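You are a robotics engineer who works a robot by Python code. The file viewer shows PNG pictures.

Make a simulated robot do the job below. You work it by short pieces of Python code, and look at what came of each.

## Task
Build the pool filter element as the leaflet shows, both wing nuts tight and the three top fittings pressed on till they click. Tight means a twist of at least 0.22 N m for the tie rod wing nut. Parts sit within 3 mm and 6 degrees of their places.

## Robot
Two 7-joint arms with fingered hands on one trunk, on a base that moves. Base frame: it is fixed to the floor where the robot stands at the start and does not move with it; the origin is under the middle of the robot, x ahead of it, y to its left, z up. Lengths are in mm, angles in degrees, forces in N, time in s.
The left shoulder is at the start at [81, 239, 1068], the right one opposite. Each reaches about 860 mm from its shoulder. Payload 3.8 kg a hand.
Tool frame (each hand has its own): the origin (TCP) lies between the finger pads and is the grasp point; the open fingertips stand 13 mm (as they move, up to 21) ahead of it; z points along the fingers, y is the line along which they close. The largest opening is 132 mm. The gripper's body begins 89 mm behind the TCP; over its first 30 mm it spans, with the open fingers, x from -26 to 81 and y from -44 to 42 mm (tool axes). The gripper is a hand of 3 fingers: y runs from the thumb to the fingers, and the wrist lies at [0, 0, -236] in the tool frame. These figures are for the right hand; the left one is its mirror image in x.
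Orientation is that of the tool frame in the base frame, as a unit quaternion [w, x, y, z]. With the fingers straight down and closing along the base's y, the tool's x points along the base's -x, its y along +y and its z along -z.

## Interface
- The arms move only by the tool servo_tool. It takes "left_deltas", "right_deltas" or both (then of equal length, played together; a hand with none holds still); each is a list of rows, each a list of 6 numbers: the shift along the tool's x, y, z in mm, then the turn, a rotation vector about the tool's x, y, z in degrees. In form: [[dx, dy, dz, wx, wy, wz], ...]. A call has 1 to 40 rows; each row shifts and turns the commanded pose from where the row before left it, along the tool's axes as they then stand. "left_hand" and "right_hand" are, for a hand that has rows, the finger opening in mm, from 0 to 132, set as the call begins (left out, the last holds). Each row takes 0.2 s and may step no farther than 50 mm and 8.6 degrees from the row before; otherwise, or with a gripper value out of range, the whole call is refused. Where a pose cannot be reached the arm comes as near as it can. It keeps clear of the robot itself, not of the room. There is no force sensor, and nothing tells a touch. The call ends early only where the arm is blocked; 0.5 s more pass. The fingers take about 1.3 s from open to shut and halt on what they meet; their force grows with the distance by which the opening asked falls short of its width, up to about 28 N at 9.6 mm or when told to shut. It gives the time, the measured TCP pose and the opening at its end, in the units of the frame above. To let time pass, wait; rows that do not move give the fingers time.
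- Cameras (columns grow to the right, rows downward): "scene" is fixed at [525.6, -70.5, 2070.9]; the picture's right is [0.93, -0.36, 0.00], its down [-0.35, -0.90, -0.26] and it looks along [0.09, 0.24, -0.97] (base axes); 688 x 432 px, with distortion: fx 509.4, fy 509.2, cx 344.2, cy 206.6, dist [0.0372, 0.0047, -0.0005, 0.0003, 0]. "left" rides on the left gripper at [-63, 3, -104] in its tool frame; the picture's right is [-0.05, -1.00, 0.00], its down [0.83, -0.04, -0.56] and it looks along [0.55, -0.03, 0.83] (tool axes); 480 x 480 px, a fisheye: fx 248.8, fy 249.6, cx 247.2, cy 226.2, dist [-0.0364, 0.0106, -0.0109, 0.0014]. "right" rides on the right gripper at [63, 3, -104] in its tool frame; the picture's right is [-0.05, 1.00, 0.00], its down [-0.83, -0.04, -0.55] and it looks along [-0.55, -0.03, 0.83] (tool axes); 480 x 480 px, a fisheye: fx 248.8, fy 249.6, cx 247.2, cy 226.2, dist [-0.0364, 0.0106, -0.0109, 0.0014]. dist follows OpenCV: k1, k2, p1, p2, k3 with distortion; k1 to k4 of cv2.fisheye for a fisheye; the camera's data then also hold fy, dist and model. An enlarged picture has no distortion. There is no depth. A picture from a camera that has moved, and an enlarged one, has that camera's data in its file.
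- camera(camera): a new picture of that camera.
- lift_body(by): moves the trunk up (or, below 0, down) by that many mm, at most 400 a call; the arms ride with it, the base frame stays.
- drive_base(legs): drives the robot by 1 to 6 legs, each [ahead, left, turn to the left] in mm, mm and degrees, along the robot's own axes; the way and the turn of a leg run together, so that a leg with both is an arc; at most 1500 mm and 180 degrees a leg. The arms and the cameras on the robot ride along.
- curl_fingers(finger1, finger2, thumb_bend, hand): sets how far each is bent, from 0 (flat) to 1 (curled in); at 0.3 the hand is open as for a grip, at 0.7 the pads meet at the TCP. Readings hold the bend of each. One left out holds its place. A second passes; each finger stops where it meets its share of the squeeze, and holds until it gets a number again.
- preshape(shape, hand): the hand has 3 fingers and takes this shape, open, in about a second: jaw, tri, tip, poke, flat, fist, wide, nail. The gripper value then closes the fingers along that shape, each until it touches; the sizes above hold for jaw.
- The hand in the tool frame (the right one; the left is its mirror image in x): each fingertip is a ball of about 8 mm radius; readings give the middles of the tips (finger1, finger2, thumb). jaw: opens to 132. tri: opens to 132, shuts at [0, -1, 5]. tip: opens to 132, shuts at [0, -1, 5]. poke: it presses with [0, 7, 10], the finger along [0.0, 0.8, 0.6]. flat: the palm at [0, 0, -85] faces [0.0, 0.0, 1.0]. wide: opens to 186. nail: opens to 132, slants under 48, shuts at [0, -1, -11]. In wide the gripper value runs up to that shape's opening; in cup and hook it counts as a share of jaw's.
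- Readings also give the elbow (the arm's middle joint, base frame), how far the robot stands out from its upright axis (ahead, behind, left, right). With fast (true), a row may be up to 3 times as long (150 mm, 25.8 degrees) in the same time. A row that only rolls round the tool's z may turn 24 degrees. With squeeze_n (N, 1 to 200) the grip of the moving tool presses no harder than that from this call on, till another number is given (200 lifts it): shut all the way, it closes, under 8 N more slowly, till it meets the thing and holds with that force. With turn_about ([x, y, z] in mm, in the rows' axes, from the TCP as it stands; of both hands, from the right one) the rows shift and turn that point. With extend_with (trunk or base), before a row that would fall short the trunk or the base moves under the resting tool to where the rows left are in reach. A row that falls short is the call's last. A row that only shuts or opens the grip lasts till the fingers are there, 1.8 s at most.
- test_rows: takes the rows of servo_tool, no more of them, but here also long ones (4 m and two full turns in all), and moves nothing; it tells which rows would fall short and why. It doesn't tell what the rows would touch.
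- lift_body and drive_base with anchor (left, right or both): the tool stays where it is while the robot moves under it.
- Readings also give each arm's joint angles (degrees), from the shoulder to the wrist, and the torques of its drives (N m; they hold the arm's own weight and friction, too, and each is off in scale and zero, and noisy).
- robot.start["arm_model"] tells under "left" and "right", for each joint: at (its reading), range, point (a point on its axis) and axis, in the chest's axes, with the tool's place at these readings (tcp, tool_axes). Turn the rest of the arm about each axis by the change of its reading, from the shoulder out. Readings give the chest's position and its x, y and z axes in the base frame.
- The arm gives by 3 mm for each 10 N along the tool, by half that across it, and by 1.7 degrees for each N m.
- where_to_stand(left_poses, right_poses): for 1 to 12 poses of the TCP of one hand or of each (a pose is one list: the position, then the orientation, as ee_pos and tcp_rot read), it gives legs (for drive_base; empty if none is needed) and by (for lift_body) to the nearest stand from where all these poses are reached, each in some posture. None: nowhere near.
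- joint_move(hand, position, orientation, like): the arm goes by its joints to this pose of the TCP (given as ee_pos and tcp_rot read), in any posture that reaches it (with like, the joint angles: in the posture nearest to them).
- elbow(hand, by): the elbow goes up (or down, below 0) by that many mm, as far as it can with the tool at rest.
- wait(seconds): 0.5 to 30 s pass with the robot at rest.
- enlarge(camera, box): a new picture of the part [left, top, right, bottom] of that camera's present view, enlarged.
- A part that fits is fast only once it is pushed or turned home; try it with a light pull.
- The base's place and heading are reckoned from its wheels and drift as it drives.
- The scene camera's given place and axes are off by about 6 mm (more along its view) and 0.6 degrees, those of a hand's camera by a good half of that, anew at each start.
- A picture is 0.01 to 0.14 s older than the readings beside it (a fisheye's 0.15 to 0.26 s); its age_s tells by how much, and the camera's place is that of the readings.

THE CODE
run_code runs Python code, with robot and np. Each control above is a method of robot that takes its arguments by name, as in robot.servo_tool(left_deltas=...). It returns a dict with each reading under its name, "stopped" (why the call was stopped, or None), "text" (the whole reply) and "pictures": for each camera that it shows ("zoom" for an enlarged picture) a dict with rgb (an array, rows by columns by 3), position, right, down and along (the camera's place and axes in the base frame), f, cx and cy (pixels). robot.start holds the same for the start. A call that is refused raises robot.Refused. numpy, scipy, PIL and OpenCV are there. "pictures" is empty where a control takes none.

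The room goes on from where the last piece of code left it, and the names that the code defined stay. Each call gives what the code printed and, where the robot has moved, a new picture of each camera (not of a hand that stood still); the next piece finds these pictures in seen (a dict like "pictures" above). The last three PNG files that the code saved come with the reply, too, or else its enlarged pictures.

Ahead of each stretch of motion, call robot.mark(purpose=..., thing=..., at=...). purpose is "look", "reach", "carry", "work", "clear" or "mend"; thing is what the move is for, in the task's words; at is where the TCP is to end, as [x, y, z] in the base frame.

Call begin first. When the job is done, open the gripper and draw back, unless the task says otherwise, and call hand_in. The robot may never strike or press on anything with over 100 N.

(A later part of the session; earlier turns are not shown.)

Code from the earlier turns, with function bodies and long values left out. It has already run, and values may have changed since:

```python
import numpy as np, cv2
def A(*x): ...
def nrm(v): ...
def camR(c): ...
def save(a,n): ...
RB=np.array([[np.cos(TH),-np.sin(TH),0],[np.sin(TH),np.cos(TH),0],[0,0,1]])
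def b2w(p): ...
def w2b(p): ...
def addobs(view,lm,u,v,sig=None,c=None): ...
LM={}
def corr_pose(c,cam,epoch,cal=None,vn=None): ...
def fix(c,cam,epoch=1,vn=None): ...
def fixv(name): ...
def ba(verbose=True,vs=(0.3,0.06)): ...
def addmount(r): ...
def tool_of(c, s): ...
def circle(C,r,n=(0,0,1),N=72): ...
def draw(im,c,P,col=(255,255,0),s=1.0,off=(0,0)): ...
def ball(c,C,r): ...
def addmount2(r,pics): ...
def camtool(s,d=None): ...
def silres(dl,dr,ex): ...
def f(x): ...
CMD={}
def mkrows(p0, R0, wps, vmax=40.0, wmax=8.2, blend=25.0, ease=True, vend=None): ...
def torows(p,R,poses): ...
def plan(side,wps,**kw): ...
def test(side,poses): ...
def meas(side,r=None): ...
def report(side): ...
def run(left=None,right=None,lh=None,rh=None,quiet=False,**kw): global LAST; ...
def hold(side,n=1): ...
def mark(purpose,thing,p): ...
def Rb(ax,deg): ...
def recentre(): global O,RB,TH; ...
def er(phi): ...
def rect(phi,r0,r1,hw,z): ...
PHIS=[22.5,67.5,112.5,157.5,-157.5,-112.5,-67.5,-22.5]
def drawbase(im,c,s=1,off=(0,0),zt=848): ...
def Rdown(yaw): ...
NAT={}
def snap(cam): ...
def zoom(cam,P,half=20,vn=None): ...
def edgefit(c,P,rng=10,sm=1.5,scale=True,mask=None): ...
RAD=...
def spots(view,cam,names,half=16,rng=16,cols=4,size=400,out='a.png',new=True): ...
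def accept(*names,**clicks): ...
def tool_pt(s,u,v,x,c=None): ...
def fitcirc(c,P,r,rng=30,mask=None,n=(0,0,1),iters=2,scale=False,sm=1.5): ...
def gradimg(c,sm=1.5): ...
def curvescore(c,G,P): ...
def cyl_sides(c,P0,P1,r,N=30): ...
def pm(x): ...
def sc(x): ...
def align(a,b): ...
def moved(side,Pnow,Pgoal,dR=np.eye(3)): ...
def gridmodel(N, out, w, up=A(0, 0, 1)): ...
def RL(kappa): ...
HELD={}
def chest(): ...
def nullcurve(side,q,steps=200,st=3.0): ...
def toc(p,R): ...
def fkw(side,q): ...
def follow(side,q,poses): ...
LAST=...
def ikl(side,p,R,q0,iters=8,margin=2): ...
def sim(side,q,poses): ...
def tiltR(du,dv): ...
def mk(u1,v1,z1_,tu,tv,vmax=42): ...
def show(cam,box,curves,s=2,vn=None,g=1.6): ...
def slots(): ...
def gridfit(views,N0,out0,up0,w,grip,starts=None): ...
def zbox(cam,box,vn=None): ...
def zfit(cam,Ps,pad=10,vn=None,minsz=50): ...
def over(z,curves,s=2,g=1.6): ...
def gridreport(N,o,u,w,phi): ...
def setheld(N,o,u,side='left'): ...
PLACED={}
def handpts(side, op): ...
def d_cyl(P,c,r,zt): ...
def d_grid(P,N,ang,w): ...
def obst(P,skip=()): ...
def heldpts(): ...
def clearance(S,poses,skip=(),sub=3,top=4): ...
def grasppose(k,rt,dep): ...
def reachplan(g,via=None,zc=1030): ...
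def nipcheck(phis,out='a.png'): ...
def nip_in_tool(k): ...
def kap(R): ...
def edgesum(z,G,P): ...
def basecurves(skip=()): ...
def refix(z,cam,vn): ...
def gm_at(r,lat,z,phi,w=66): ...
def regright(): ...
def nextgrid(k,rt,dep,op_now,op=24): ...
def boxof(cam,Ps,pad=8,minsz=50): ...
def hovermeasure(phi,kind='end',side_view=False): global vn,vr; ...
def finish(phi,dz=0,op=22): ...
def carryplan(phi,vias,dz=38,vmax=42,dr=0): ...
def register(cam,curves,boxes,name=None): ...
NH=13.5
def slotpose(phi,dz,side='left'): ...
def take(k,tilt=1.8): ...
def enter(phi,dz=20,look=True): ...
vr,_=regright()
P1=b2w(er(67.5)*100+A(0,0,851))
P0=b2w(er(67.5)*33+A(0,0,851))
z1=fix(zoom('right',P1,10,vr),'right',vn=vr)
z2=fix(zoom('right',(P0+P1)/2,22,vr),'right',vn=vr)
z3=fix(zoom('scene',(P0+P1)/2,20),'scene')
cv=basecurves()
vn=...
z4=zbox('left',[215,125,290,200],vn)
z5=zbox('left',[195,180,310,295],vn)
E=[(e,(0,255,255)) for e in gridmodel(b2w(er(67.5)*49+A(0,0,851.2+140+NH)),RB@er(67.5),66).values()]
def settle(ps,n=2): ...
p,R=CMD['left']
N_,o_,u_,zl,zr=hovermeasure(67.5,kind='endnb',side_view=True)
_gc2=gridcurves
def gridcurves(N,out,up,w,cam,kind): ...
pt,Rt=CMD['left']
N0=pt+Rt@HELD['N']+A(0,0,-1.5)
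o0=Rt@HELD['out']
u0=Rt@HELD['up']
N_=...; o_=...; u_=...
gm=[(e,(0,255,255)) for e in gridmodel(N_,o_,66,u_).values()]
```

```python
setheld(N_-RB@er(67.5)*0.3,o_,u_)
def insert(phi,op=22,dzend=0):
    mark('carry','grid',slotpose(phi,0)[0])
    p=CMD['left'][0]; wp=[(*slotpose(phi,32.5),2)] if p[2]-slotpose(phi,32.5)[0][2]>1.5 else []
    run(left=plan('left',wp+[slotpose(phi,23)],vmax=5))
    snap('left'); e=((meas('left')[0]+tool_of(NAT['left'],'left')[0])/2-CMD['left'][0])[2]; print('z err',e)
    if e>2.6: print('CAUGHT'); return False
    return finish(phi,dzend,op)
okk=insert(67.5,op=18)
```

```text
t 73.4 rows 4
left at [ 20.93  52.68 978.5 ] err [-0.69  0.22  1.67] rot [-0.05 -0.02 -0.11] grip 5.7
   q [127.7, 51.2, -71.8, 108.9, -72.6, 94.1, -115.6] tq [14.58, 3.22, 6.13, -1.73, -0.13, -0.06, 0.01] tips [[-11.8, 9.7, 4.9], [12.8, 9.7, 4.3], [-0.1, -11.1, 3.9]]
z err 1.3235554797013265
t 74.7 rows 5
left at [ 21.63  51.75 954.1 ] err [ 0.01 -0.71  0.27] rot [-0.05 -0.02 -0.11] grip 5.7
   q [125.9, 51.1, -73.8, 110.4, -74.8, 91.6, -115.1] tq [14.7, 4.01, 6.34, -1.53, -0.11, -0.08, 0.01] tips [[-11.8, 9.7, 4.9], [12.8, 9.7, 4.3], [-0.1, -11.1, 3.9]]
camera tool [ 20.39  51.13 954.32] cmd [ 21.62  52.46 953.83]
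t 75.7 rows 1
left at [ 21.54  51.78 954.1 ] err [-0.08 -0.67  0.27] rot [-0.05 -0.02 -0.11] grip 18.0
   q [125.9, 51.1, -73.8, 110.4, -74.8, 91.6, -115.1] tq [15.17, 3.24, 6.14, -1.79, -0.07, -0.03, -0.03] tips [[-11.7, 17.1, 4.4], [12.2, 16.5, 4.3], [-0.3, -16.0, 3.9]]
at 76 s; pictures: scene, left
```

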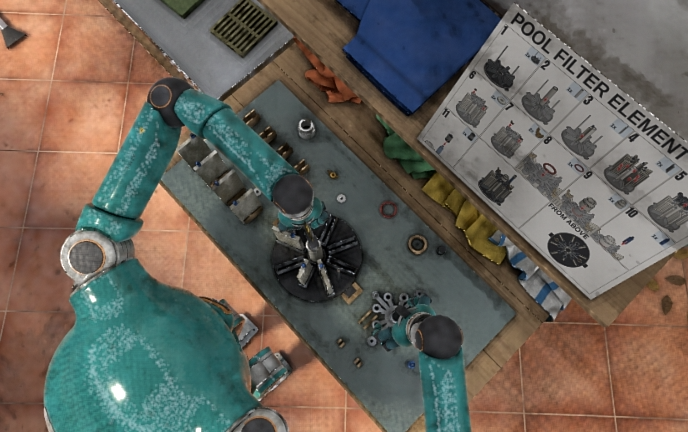

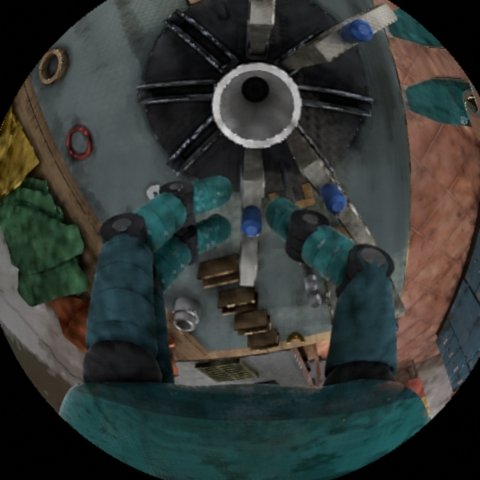

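```python
nextgrid('A4',55.5,13,18,18)
```

```text
[('rodL', (4.2, 0)), (67.5, (4.7, 0)), (112.5, (12.7, 0)), ('pipe', (23.7, 0))] [('A4', (3.1, 15)), ('A3', (15.6, 15)), ('rodL', (27.2, 0)), (67.5, (46.9, 0))]
left 19 every row is in reach | left fingertips at the last pose, as now bent (base frame): [[424.0, 327.0, 938.0], [401.0, 318.0, 938.0], [426.0, 290.0, 939.0]]
[133.  82. -86. 136. -68.  83.  -9.] 0.009334349090552484
t 80.4 rows 19
left at [-56.26 192.88 943.4 ] err [-0.62 -0.37  0.58] rot [ 0.07 -0.25  0.09] grip 18.0
   q [133.2, 81.8, -85.9, 136.6, -68.1, 82.7, -8.7] tq [9.86, 0.37, 4.96, -2.01, -0.13, -0.06, 0.03] tips [[-11.7, 17.1, 4.4], [11.8, 17.2, 5.0], [-0.3, -17.9, 3.5]]
nipple in tool [  4.04  -0.83 -18.94] planned [  6.5  -1.  -20.5]
at 80 s; pictures: scene, left, b.png
```

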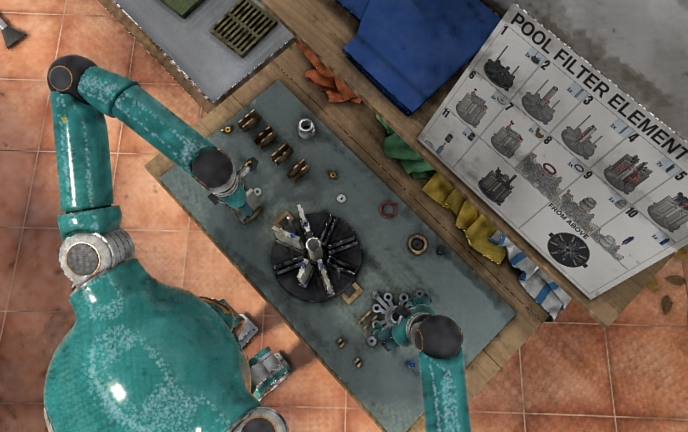

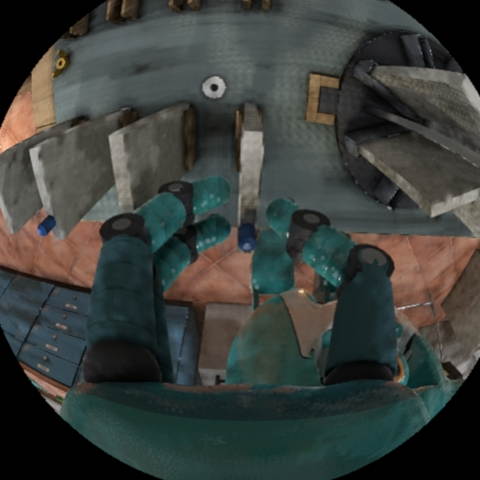

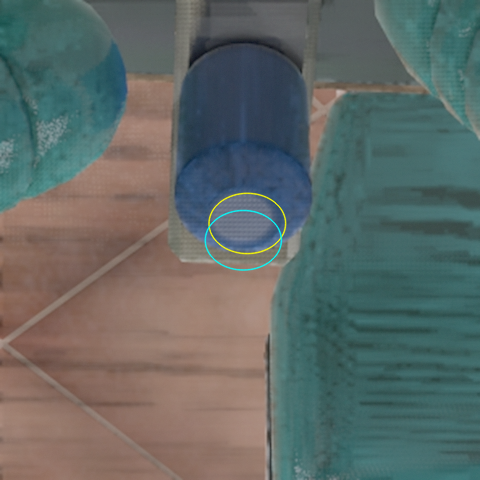

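```python
mark('reach','grid',CMD['left'][0]); run(left=hold('left'),lh=0,squeeze_n=24)
take('A4'); h=w2b(slotpose(-67.5,38)[0]); print(h)
ps,ok=carryplan(-67.5,[(-55,190,1142,0.2,45),(h[0]+3,h[1]-3,1142,1,30)])
```

```text
t 81.5 rows 1
left at [-56.35 192.92 943.8 ] err [-0.71 -0.33  0.98] rot [ 0.07 -0.25  0.09] grip 6.3
   q [133.2, 81.8, -85.9, 136.6, -68.1, 82.7, -8.8] tq [9.7, 0.21, 4.94, -2.32, -0.09, -0.06, -0.01] tips [[-12.0, 10.5, 4.5], [11.9, 11.6, 4.9], [0.3, -10.0, 3.7]]
[ 22.22 -50.87 990.54]
held [('base', (9.0, 14)), ('pipe', (16.5, 14)), (-112.5, (17.2, 14)), ('rodL', (18.5, 6))] 
hand [('rodR', (10.1, 15)), (-112.5, (22.2, 15)), ('pipe', (24.6, 15)), ('A3', (28.8, 0))]
[136.  34. -77.  92. -70.  92. -69.] max j6 107.38680375139583 0.02154055766905477
left 17 every row is in reach | left fingertips at the last pose, as now bent (base frame): [[599.0, 109.0, 948.0], [582.0, 126.0, 948.0], [576.0, 103.0, 949.0]]
at 82 s; pictures: scene, left
```

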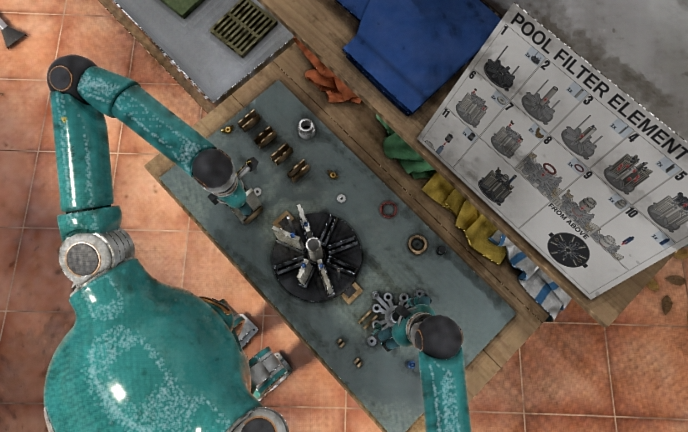

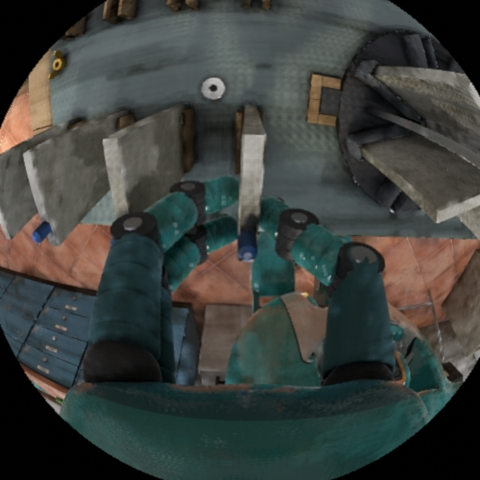

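```python
if ok:
    mark('carry','grid',slotpose(-67.5,0)[0]); run(left=settle(ps))
    N_,o_,u_,zl,zr=hovermeasure(-67.5,side_view=True)
```

```text
t 85.2 rows 18
left at [ 21.2  -50.78 991.4 ] err [-1.01  0.09  0.86] rot [ 0.21 -0.2   0.04] grip 5.7
   q [136.9, 34.1, -77.8, 92.3, -69.7, 91.7, -69.1] tq [15.15, 5.51, 6.16, -2.59, -0.17, 0.02, -0.05] tips [[-12.0, 10.5, 4.5], [11.9, 11.6, 4.9], [0.3, -10.0, 3.7]]
vn [-1.44 -1.1  -1.29  0.07  0.01  0.14] shift [ 1.99 -0.86  0.51] -45.35799229265263 -26.94035597749101
vn [-0.27 -1.26 -0.25  0.11 -0.03  0.08] shift [ 0.2  -1.03 -0.79] -54.85645875784333 -30.137368485790265
[(np.float64(-40.33), [0.4, 2.3, -1.1, -0.2, -0.2, -0.1]), (np.float64(-40.33), [0.4, 2.3, -1.1, -0.2, -0.2, -0.1]), (np.float64(-40.33), [0.4, 2.3, -1.1, -0.2, -0.2, -0.1])]
nipple r,lat,z 49.28355080463594 1.5246081892246268 1013.3291219432665 | bottom r,lat,z 50.22839615163179 1.3839374736966235 859.832094353088 | yaw -0.03249519939295616
camera tool [ 21.47 -51.2  992.16] cmd [ 22.22 -50.87 990.54]
at 85 s; pictures: scene, left, b.png, a.png
```

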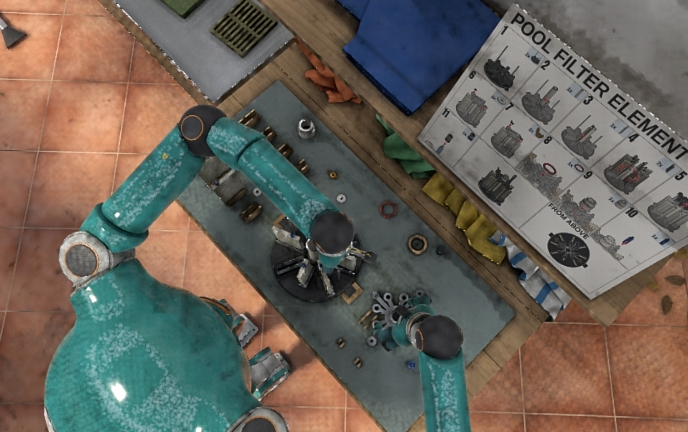

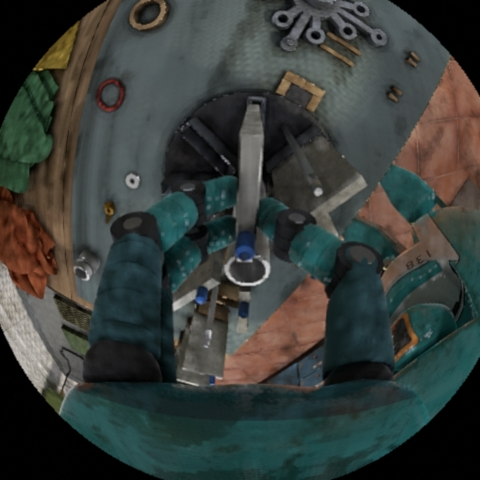

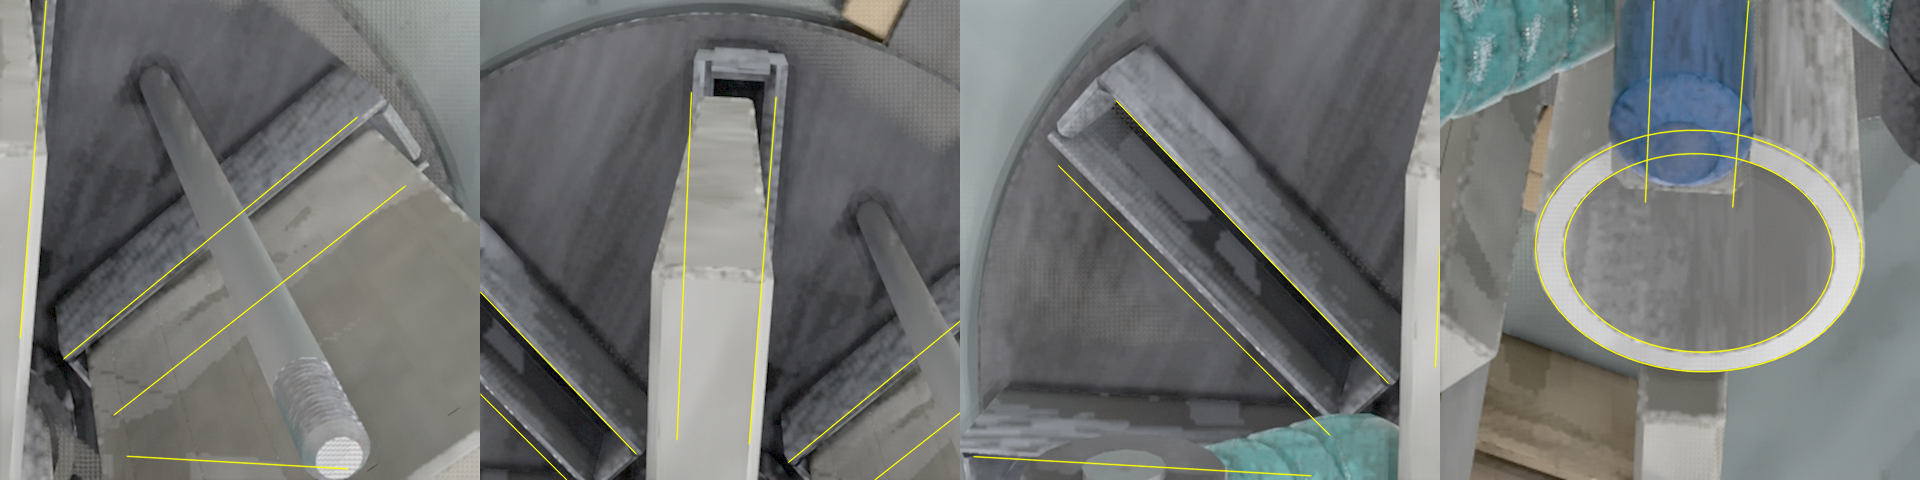

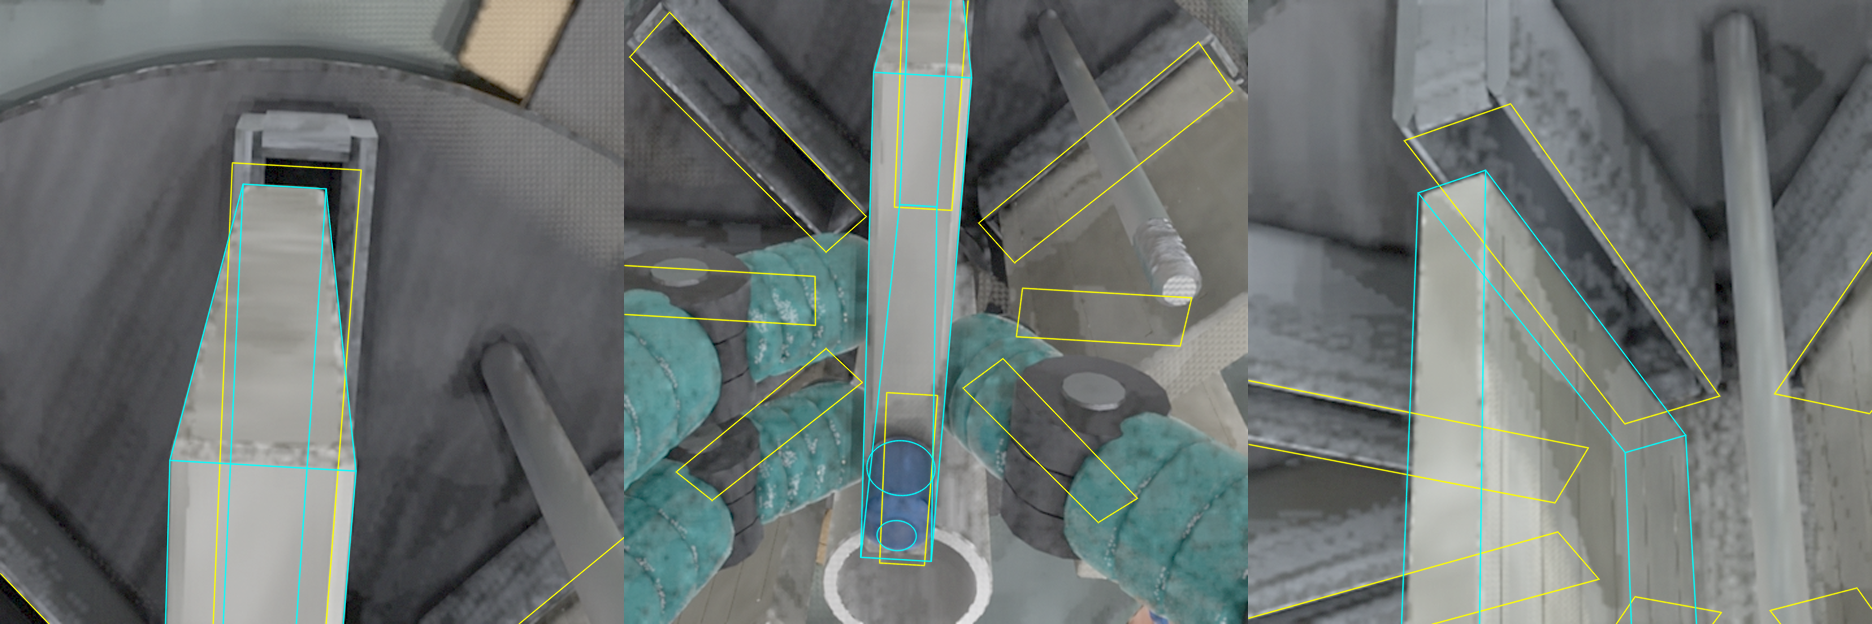

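```python
def fixedcurves(cam,phi):
    c=fix(NAT[cam],cam); C=[]
    for k in ('rodL','rodR'):
        P=LM[k]; C.append((circle(P,2.0,N=24),1.0))
        for s_ in cyl_sides(c,P-A(0,0,18),P-A(0,0,165),2.9): C.append((s_,0.7))
    for ph in PHIS:
        if ph in PLACED: continue
        for b in (1,-1): C.append((b2w(np.linspace(er(ph)*(32 if ph!=phi else 92),er(ph)*102,30)+er(ph+90)*b*8.1+A(0,0,851.0)),1))
    for sg,n_,f_ in ((1,'jLN','jLF'),(-1,'jRN','jRF')):
        a,b=LM[n_],LM[f_]; d=RB@A(0,-sg*24,0)
        for s_ in (np.linspace(a,b,20),np.linspace(a,a+d,12),np.linspace(b,b+d,12)): C.append((s_,0.5))
    return C
def hovermeasure(phi,kind='end',side_view=False,extra=()):
    global vr,vn
    snap('left'); snap('right'); pt,Rt=tool_of(NAT['left'],'left'); w=HELD['w']
    N0,o0,u0=pt+Rt@HELD['N'],Rt@HELD['out'],Rt@HELD['up']; E=gridmodel(N0,o0,w,u0); a=1 if (NAT['left']['position']-N0)@o0>0 else 0
    ph0=phi if a else phi+180
    cv=fixedcurves('left',phi)+[(circle(LM[k],RAD[k]),2) for k in extra]
    boxes=[boxof('left',[rect(ph0+d,30,102,8,851)],pad=16) for d in (-45,0,45)]+[boxof('left',[circle(LM[k],RAD[k])]) for k in extra]
    vn,zs=register('left',cv,boxes)
    zl=[zfit('left',[E['t',a,1],E['t',a,0]],pad=18,vn=vn),zfit('left',[E['t',a,0],E['t',1-a,0],E['nt']],pad=12,vn=vn)]; zr=[]
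    if side_view:
        vr,_=regright()
        zr=[zfit('right',[E['h',1,1],E['h',-1,1]],pad=12,vn=vr),zfit('right',[E['v',0,1],E['v',1,-1],E['v',0,-1],E['v',1,1]],pad=8,vn=vr)]
    sh=camR(NAT['left'])@vn[:3]
    N,o,u=gridfit([(zl,kind)]+([(zr,'side')] if side_view else []),N0+sh,o0,u0,w,pt+sh+Rt@A(0,0,4.5),starts=[A(0,b,0,a_,c_,0) for a_,b,c_ in ((0,0,0),(1.2,0,1),(-1.2,0,-1),(0,1,-1.2),(0,-1,1.2))])
    gridreport(N,o,u,w,phi); print('camera tool',w2b(pt),'registered',w2b(pt+sh),'cmd',w2b(CMD['left'][0]))
    gm=[(e,(0,255,255)) for e in gridmodel(N,o,w,u).values()]
    save(np.hstack([over(z,[c for c,w_ in cv],1,2) for z in zs]),'b.png')
    save(np.hstack([over(z,slots()+gm,1.9 if not side_view else 1.3,2) for z in zl+zr[:1]]),'a.png')
    return N,o,u,zl,zr
N_,o_,u_,zl,zr=hovermeasure(-67.5,side_view=True,extra=('oring',))
```

```text
vn [-1.96 -1.05 -0.42 -0.06 -0.08 -0.18] shift [ 2.25 -0.15 -0.16] -44.77015709914692 -23.581089224043012
vn [-0.07 -1.14 -0.3   0.13 -0.07  0.06] shift [ 0.01 -0.98 -0.66] -53.168147406816416 -29.496366022050893
[(np.float64(-37.37), [-1.5, 0.8, -2.1, -0.1, -0.1, 0.5]), (np.float64(-37.37), [-1.5, 0.8, -2.1, -0.1, -0.1, 0.5]), (np.float64(-35.33), [-0.8, 0.8, -2.0, -0.1, 0.3, 0.5])]
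nipple r,lat,z 48.43208513692469 1.9213845119121356 1012.1687451489568 | bottom r,lat,z 49.071892709623945 2.192293402566642 858.6703176174577 | yaw 0.5220178605349213
camera tool [ 21.47 -51.2  992.16] registered [ 23.71 -51.35 992.  ] cmd [ 22.22 -50.87 990.54]
at 85 s; pictures: b.png, a.png
```

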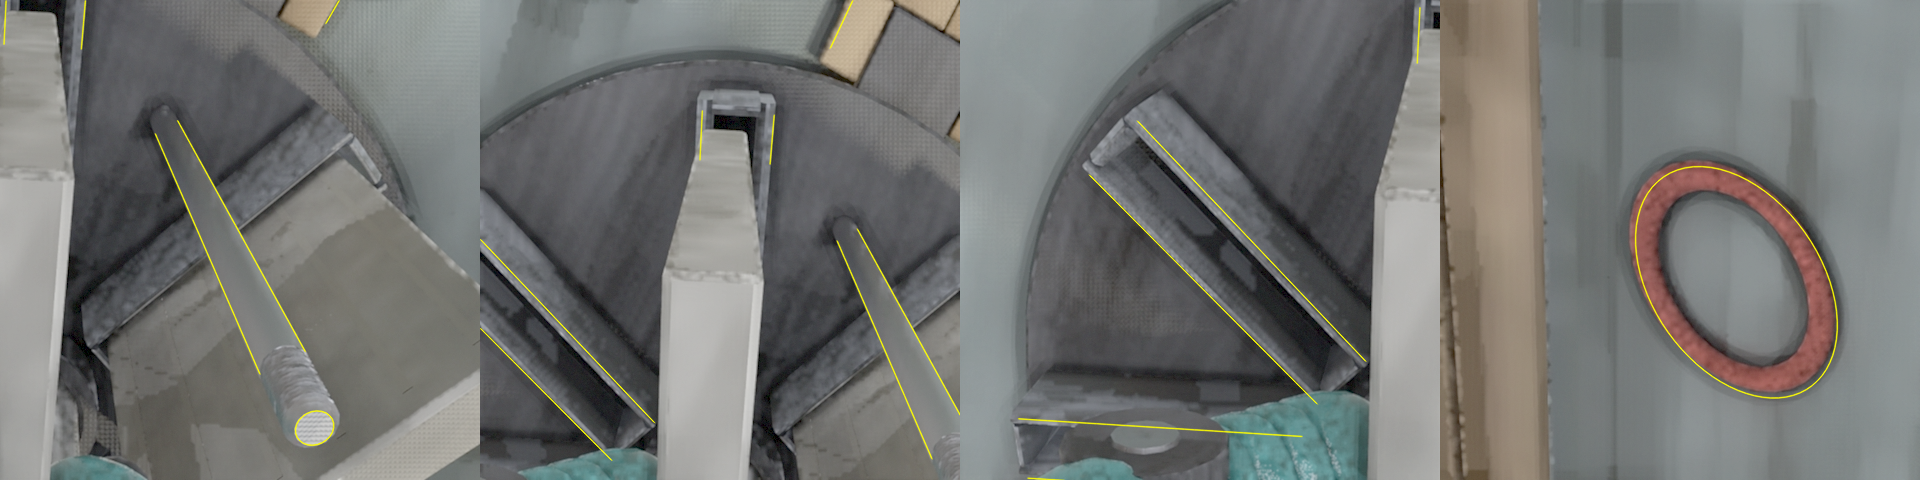

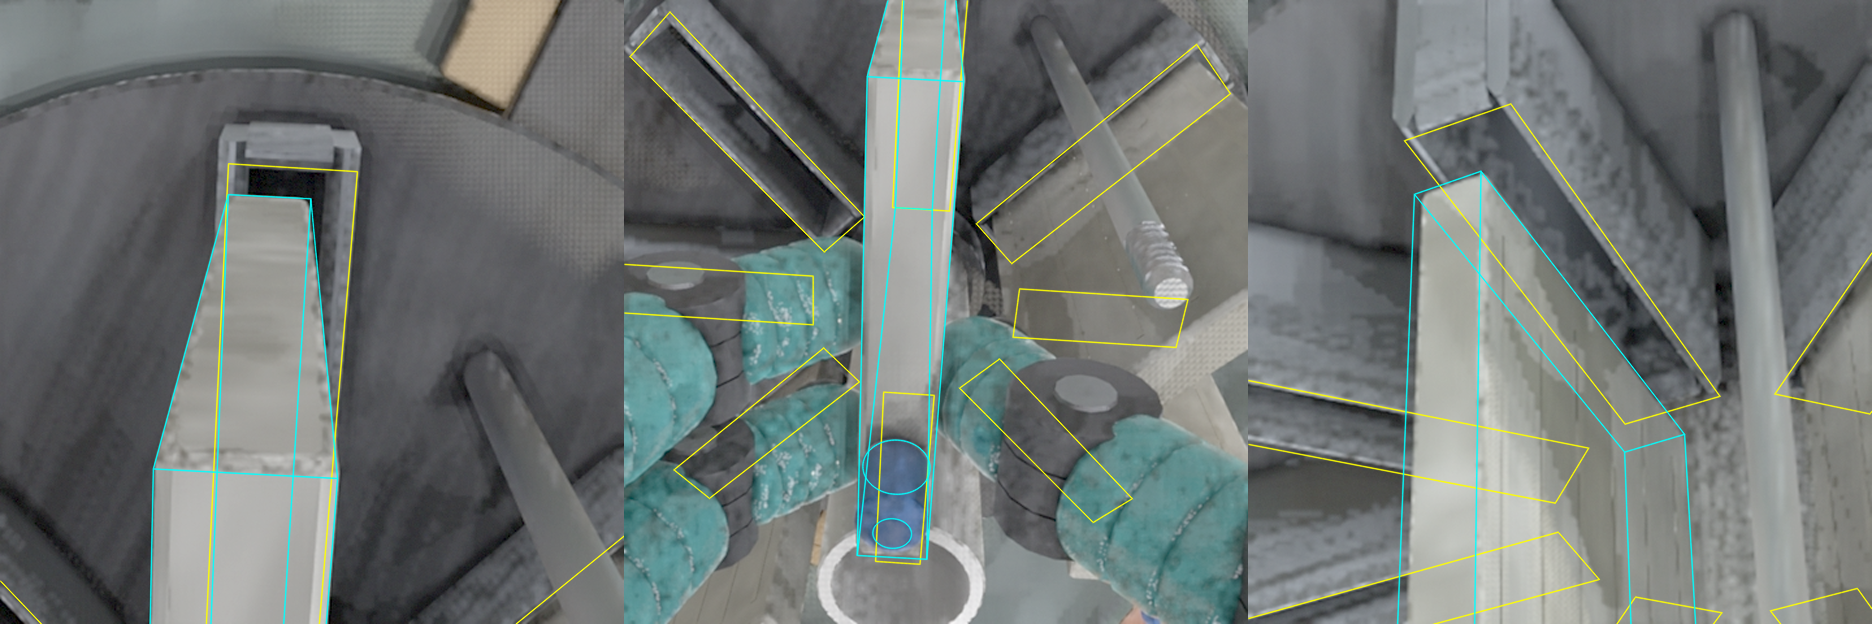

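```python
setheld(N_-RB@er(-67.5)*0.8+RB@er(22.5)*0.1+A(0,0,0.7),o_,u_)
print(clearance(handpts('left',18),[slotpose(-67.5,0)]))
okk=insert(-67.5,op=18)
```

```text
[('rodR', (4.5, 0)), (-112.5, (6.5, 0)), ('pipe', (23.6, 0)), (-157.5, (42.6, 0))]
t 86.5 rows 5
left at [ 19.76 -51.92 976.  ] err [-0.97  0.94  0.56] rot [ 0.19 -0.06  0.06] grip 5.7
   q [135.6, 33.3, -78.5, 92.7, -70.7, 90.8, -69.0] tq [15.66, 5.21, 6.34, -1.85, -0.08, -0.08, 0.02] tips [[-12.0, 10.5, 4.5], [11.9, 11.6, 4.9], [0.3, -10.0, 3.7]]
z err 0.9074724732732875
t 87.8 rows 5
left at [ 20.49 -52.   953.  ] err [-0.24  0.86  0.56] rot [ 0.19 -0.06  0.06] grip 5.7
   q [133.6, 33.0, -79.6, 94.5, -72.8, 88.8, -67.9] tq [15.81, 5.04, 6.24, -1.6, -0.06, -0.1, -0.01] tips [[-12.0, 10.5, 4.5], [11.9, 11.6, 4.9], [0.3, -10.0, 3.7]]
camera tool [ 21.07 -52.6  953.21] cmd [ 20.73 -52.86 952.44]
t 89.0 rows 1
left at [ 20.49 -52.   953.  ] err [-0.24  0.86  0.56] rot [ 0.11 -0.14  0.06] grip 16.8
   q [133.6, 33.1, -79.6, 94.5, -72.8, 88.8, -68.0] tq [15.36, 4.44, 6.25, -1.88, -0.07, 0.0, -0.03] tips [[-12.8, 17.5, 4.6], [12.1, 17.7, 4.9], [-0.7, -18.0, 3.4]]
at 89 s; pictures: scene, left
```

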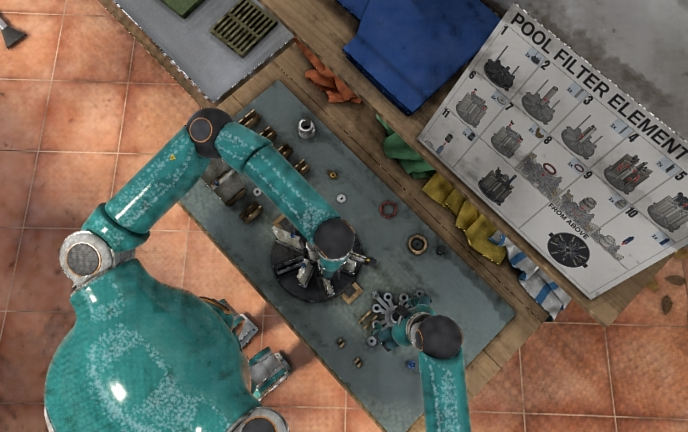

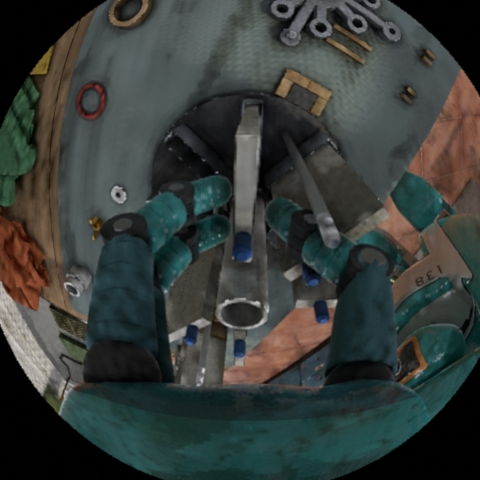

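```python
for ph,k_ in ((22.5,22.5),(157.5,-22.5)):
    P_=dict(PLACED); PLACED.update({-22.5:66})
    for rt in (68,72,76): print(ph,rt,clearance(handpts('left',18),[(b2w(er(ph)*rt+A(0,0,952.8)),RL(k_))],top=2))
    PLACED.clear(); PLACED.update(P_)
nextgrid('A3',70,13,18,18)
nipcheck([-67.5,67.5])
```

```text
22.5 68 [(67.5, (5.5, 0)), (-22.5, (14.9, 0))]
22.5 72 [(67.5, (8.1, 0)), (-22.5, (17.3, 0))]
22.5 76 [(67.5, (10.7, 0)), (-22.5, (19.8, 0))]
157.5 68 [(112.5, (5.5, 0)), (-157.5, (14.9, 0))]
157.5 72 [(112.5, (8.1, 0)), (-157.5, (17.3, 0))]
157.5 76 [(112.5, (10.7, 0)), (-157.5, (19.8, 0))]
[(-67.5, (3.8, 0)), ('rodR', (4.5, 0)), (-112.5, (11.4, 0)), ('pipe', (23.6, 0))] [('A3', (3.1, 10)), ('A2', (16.4, 10)), ('rodL', (29.0, 2)), (67.5, (48.0, 1))]
left 14 every row is in reach | left fingertips at the last pose, as now bent (base frame): [[413.0, 392.0, 939.0], [391.0, 383.0, 939.0], [415.0, 355.0, 940.0]]
[129.  93. -84. 134. -69.  86. -22.] 0.013548678821785842
t 92.7 rows 14
left at [-41.22 258.13 943.6 ] err [-0.27  0.94  0.86] rot [ 0.18  0.32 -0.27] grip 16.9
   q [127.6, 93.2, -83.6, 134.3, -69.1, 86.6, -22.4] tq [8.34, 0.34, 4.87, -2.55, -0.13, -0.08, 0.03] tips [[-12.8, 17.5, 4.6], [12.1, 17.7, 4.9], [-0.7, -18.0, 3.4]]
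nipple in tool [ 21.34  -0.84 -19.61] planned [ 21.   -1.  -20.5]
at 93 s; pictures: scene, left, b.png, a.png
```

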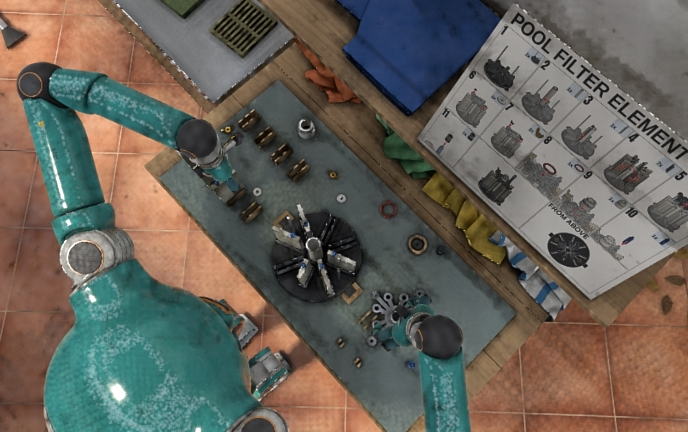

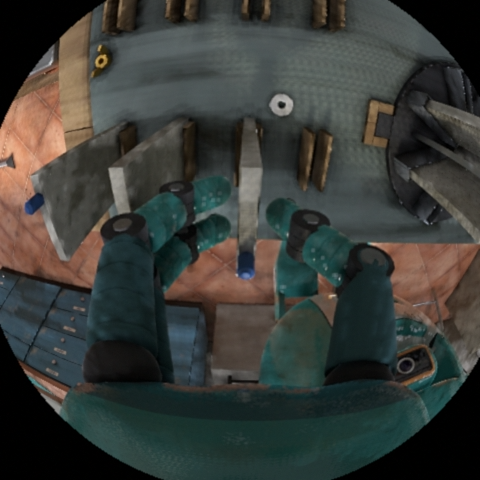

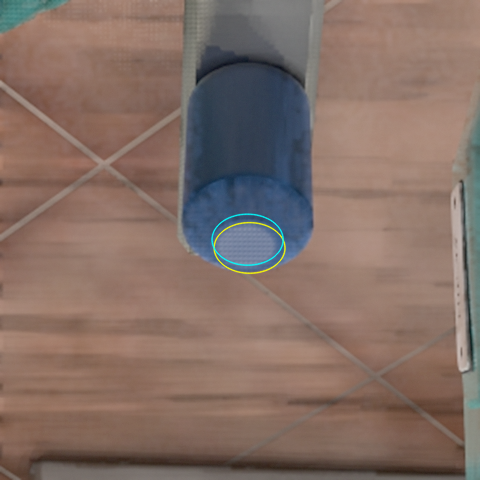

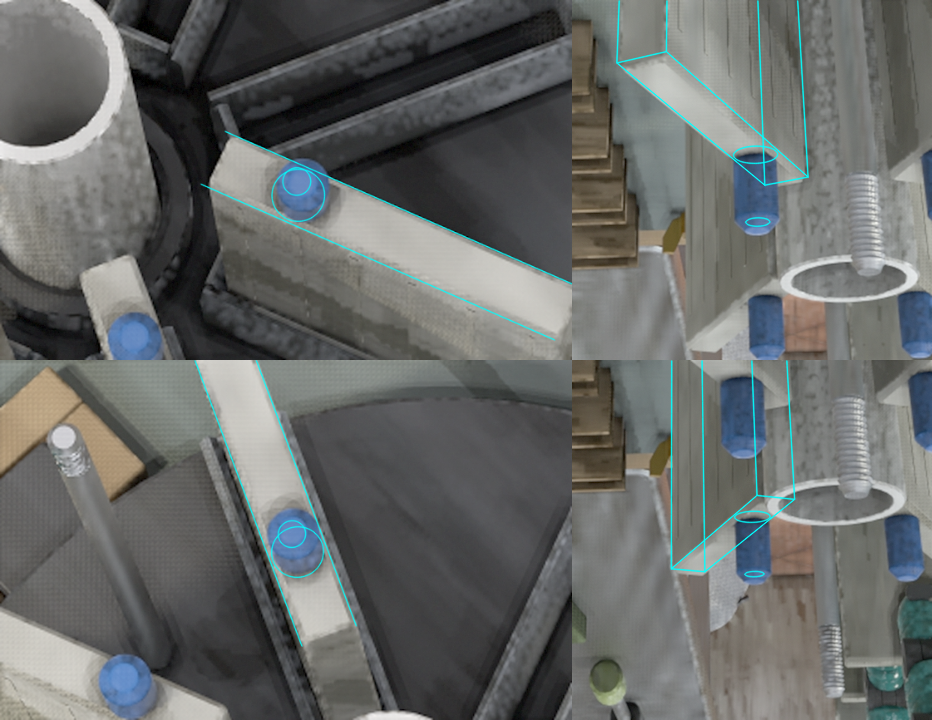

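```python
mark('reach','grid',CMD['left'][0]); run(left=hold('left'),lh=0,squeeze_n=24)
take('A3'); h=w2b(slotpose(-22.5,38)[0]); print(h)
ps,ok=carryplan(-22.5,[(-25,225,1135,0.2,60),(h[0]+4,h[1]-2,1138,1,30)])
cl=clearance(heldpts(),ps[1:],skip=('A3','mat','base'))
if ok and cl[0][1][0]>10 and LAST['left_grip_width']>3.5:
    mark('carry','grid',slotpose(-22.5,0)[0]); run(left=settle(ps))
    N_,o_,u_,zl,zr=hovermeasure(-22.5,side_view=True)
```

```text
t 94.0 rows 1
left at [-40.91 258.11 943.7 ] err [0.05 0.92 0.96] rot [ 0.16  0.2  -0.27] grip 6.2
   q [127.6, 93.1, -83.6, 134.3, -69.1, 86.6, -22.4] tq [9.0, 0.13, 5.33, -2.13, -0.04, -0.08, 0.0] tips [[-11.8, 9.9, 5.4], [11.8, 10.8, 4.3], [-0.2, -10.9, 4.0]]
[ 65.08 -25.81 990.54]
held [('base', (9.0, 14)), ('rodL', (13.1, 7)), ('pipe', (16.5, 14)), (-67.5, (17.2, 14))] 
hand [('A2', (29.2, 0)), (-67.5, (32.2, 15)), ('pipe', (37.6, 15)), ('rodR', (48.4, 15))]
[137.  36. -82.  85. -69.  92. -34.] max j6 108.42642779071576 0.02404908320276506
left 17 every row is in reach | left fingertips at the last pose, as now bent (base frame): [[625.0, 159.0, 948.0], [601.0, 159.0, 948.0], [613.0, 138.0, 949.0]]
t 97.7 rows 18
left at [ 63.1  -25.09 991.2 ] err [-1.98  0.72  0.66] rot [ 0.03 -0.01  0.1 ] grip 6.2
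   q [137.3, 36.2, -82.5, 85.9, -68.0, 91.7, -33.6] tq [16.04, 5.42, 6.22, -2.45, 0.01, 0.07, -0.07] tips [[-11.8, 9.9, 5.4], [11.8, 10.8, 4.3], [0.8, -10.6, 3.4]]
vn [-1.03 -0.7  -0.27  0.04 -0.03  0.03] shift [ 1.03  0.74 -0.13] -27.692149824906632 -21.808395852237012
vn [-0.32 -0.87 -1.05  0.07 -0.01 -0.  ] shift [ 0.25 -1.38  0.03] -47.167598058432894 -24.415661841485992
[(np.float64(-30.8), [-1.1, 0.2, -0.8, 0.3, 0.1, 0.6]), (np.float64(-30.8), [-1.1, 0.2, -0.8, 0.3, 0.1, 0.6]), (np.float64(-30.8), [-1.1, 0.2, -0.8, 0.3, 0.1, 0.6])]
nipple r,lat,z 49.07669301673158 -0.27990751271836184 1011.3618422757205 | bottom r,lat,z 49.044925867668255 0.8448621065891634 857.8659664869824 | yaw 0.7392283131782175
camera tool [ 65.09 -27.02 990.08] registered [ 66.13 -26.29 989.95] cmd [ 65.08 -25.81 990.54]
at 98 s; pictures: scene, left, b.png, a.png
```

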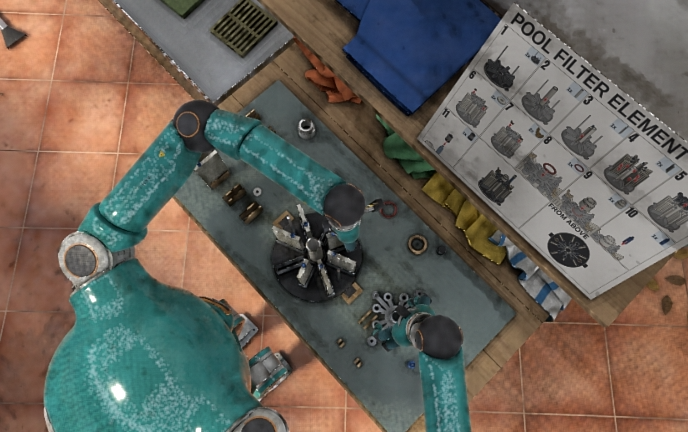

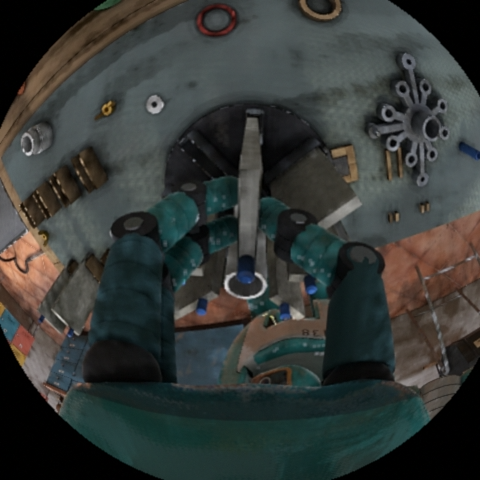

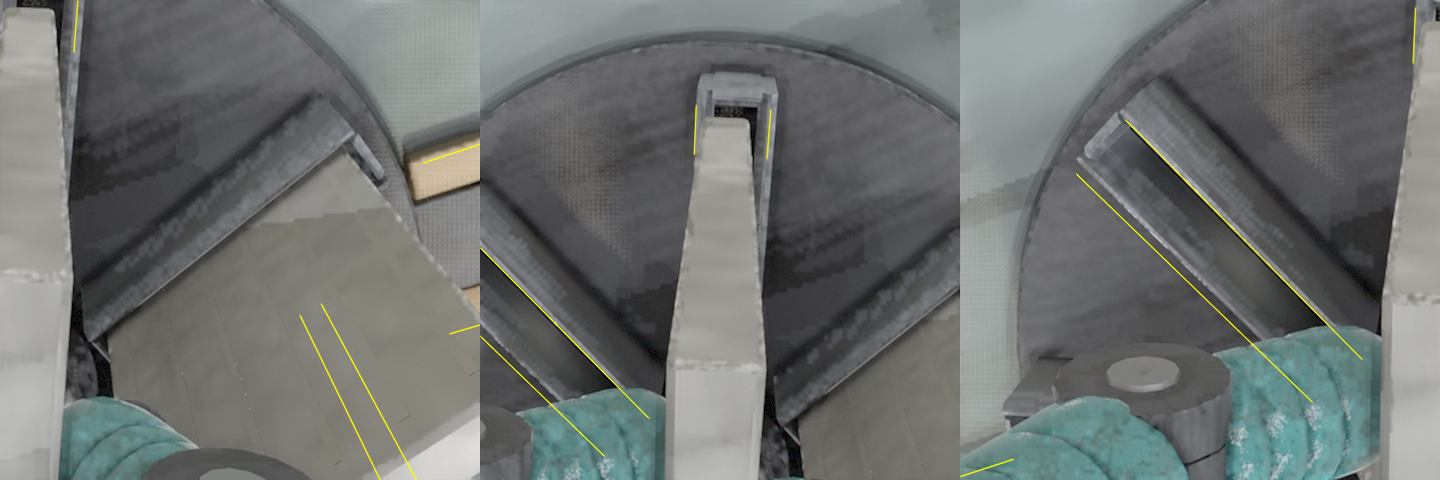

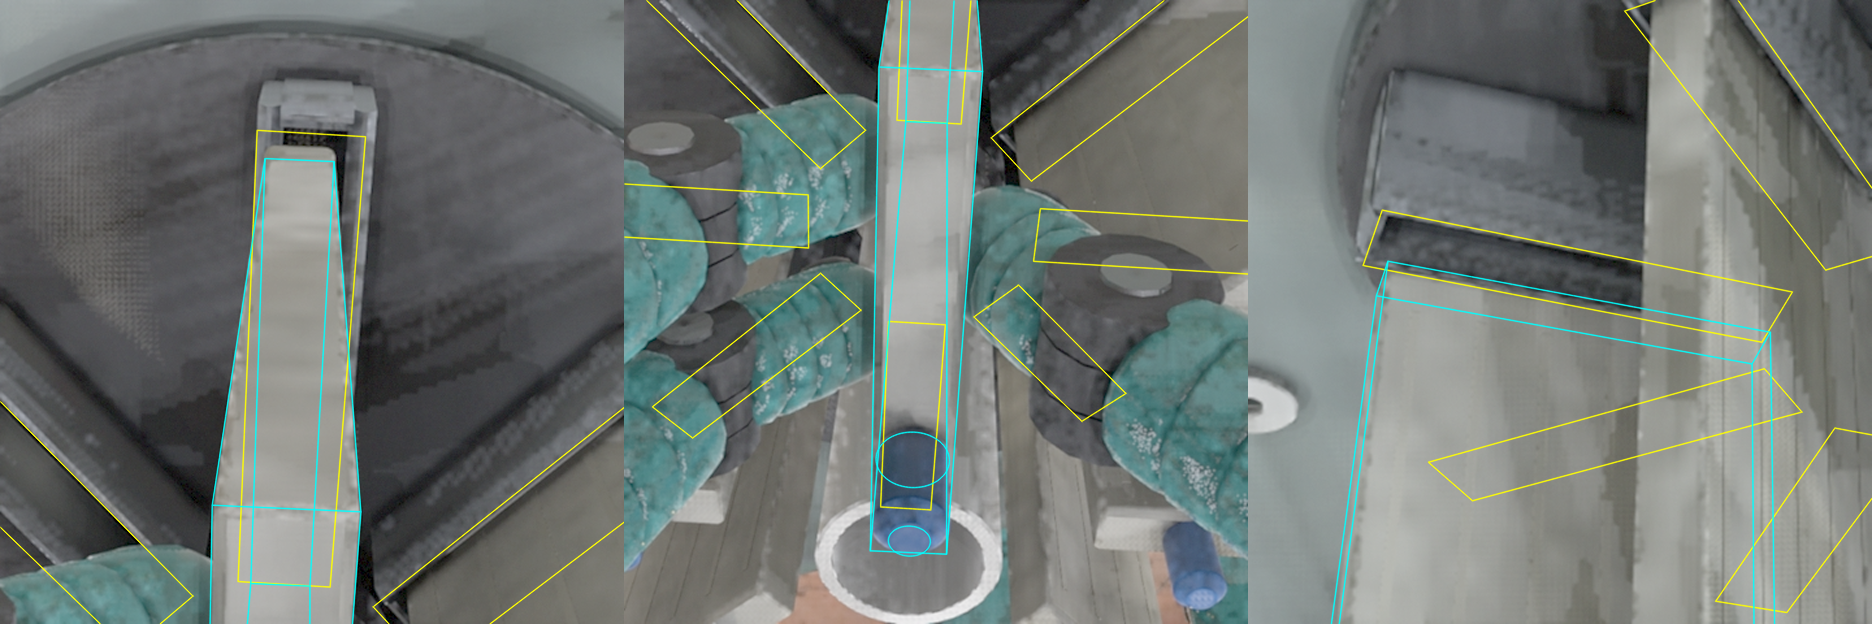

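```python
setheld(N_+RB@er(67.5)*0.6+A(0,0,1),o_,u_)
print(clearance(handpts('left',18),[slotpose(-22.5,0)]))
if insert(-22.5,op=18): nextgrid('A2',70,13,18,18)
```

```text
[(-67.5, (15.4, 0)), ('rodR', (33.6, 0)), ('pipe', (36.7, 0)), (67.5, (44.4, 0))]
t 99.2 rows 5
left at [ 63.61 -26.48 977.2 ] err [-1.12 -0.01  1.23] rot [-0.01  0.28  0.15] grip 6.2
   q [135.8, 36.1, -82.8, 86.7, -68.9, 90.3, -34.0] tq [16.23, 4.98, 6.0, -2.38, -0.1, 0.06, -0.07] tips [[-11.8, 9.9, 5.4], [11.8, 10.8, 4.3], [0.8, -10.6, 3.4]]
z err 0.6369644960764163
t 100.6 rows 5
left at [ 63.49 -26.76 953.3 ] err [-1.23 -0.28  0.33] rot [-0.01  0.28  0.15] grip 6.3
   q [133.9, 35.8, -83.7, 88.2, -70.8, 88.2, -33.1] tq [16.02, 4.32, 5.98, -1.87, 0.0, 0.02, 0.0] tips [[-11.8, 9.9, 5.4], [11.8, 10.8, 4.3], [0.8, -10.6, 3.4]]
camera tool [ 63.01 -28.23 953.75] cmd [ 64.73 -26.48 952.97]
t 101.7 rows 1
left at [ 63.31 -26.69 953.3 ] err [-1.42 -0.21  0.33] rot [-0.01  0.28  0.15] grip 17.0
   q [133.8, 35.8, -83.7, 88.2, -70.8, 88.3, -33.1] tq [16.23, 5.11, 6.1, -2.05, -0.09, -0.01, -0.02] tips [[-12.3, 15.7, 5.0], [11.2, 16.0, 5.4], [-0.1, -16.8, 4.1]]
[(-22.5, (5.8, 0)), (-67.5, (24.2, 0)), ('pipe', (36.7, 0)), ('rodR', (38.0, 0))] [('A2', (3.1, 10)), ('A1', (14.8, 10)), ('rodL', (35.1, 2)), (67.5, (50.0, 1))]
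left 14 every row is in reach | left fingertips at the last pose, as now bent (base frame): [[389.0, 452.0, 939.0], [367.0, 443.0, 939.0], [391.0, 415.0, 940.0]]
[125. 104. -84. 133. -70.  88. -35.] 0.01687025651242483
t 105.2 rows 14
left at [-40.1  321.82 943.6 ] err [0.46 0.46 0.75] rot [ 0.13  0.09 -0.27] grip 17.7
   q [123.7, 104.5, -82.3, 132.5, -70.1, 88.8, -35.5] tq [6.65, 0.04, 5.1, -1.76, -0.13, -0.11, 0.01] tips [[-12.1, 16.6, 5.2], [12.4, 16.9, 5.8], [0.5, -17.6, 3.9]]
nipple in tool [ 22.13  -1.74 -20.98] planned [ 21.   -1.  -20.5]
at 105 s; pictures: scene, left, b.png
```

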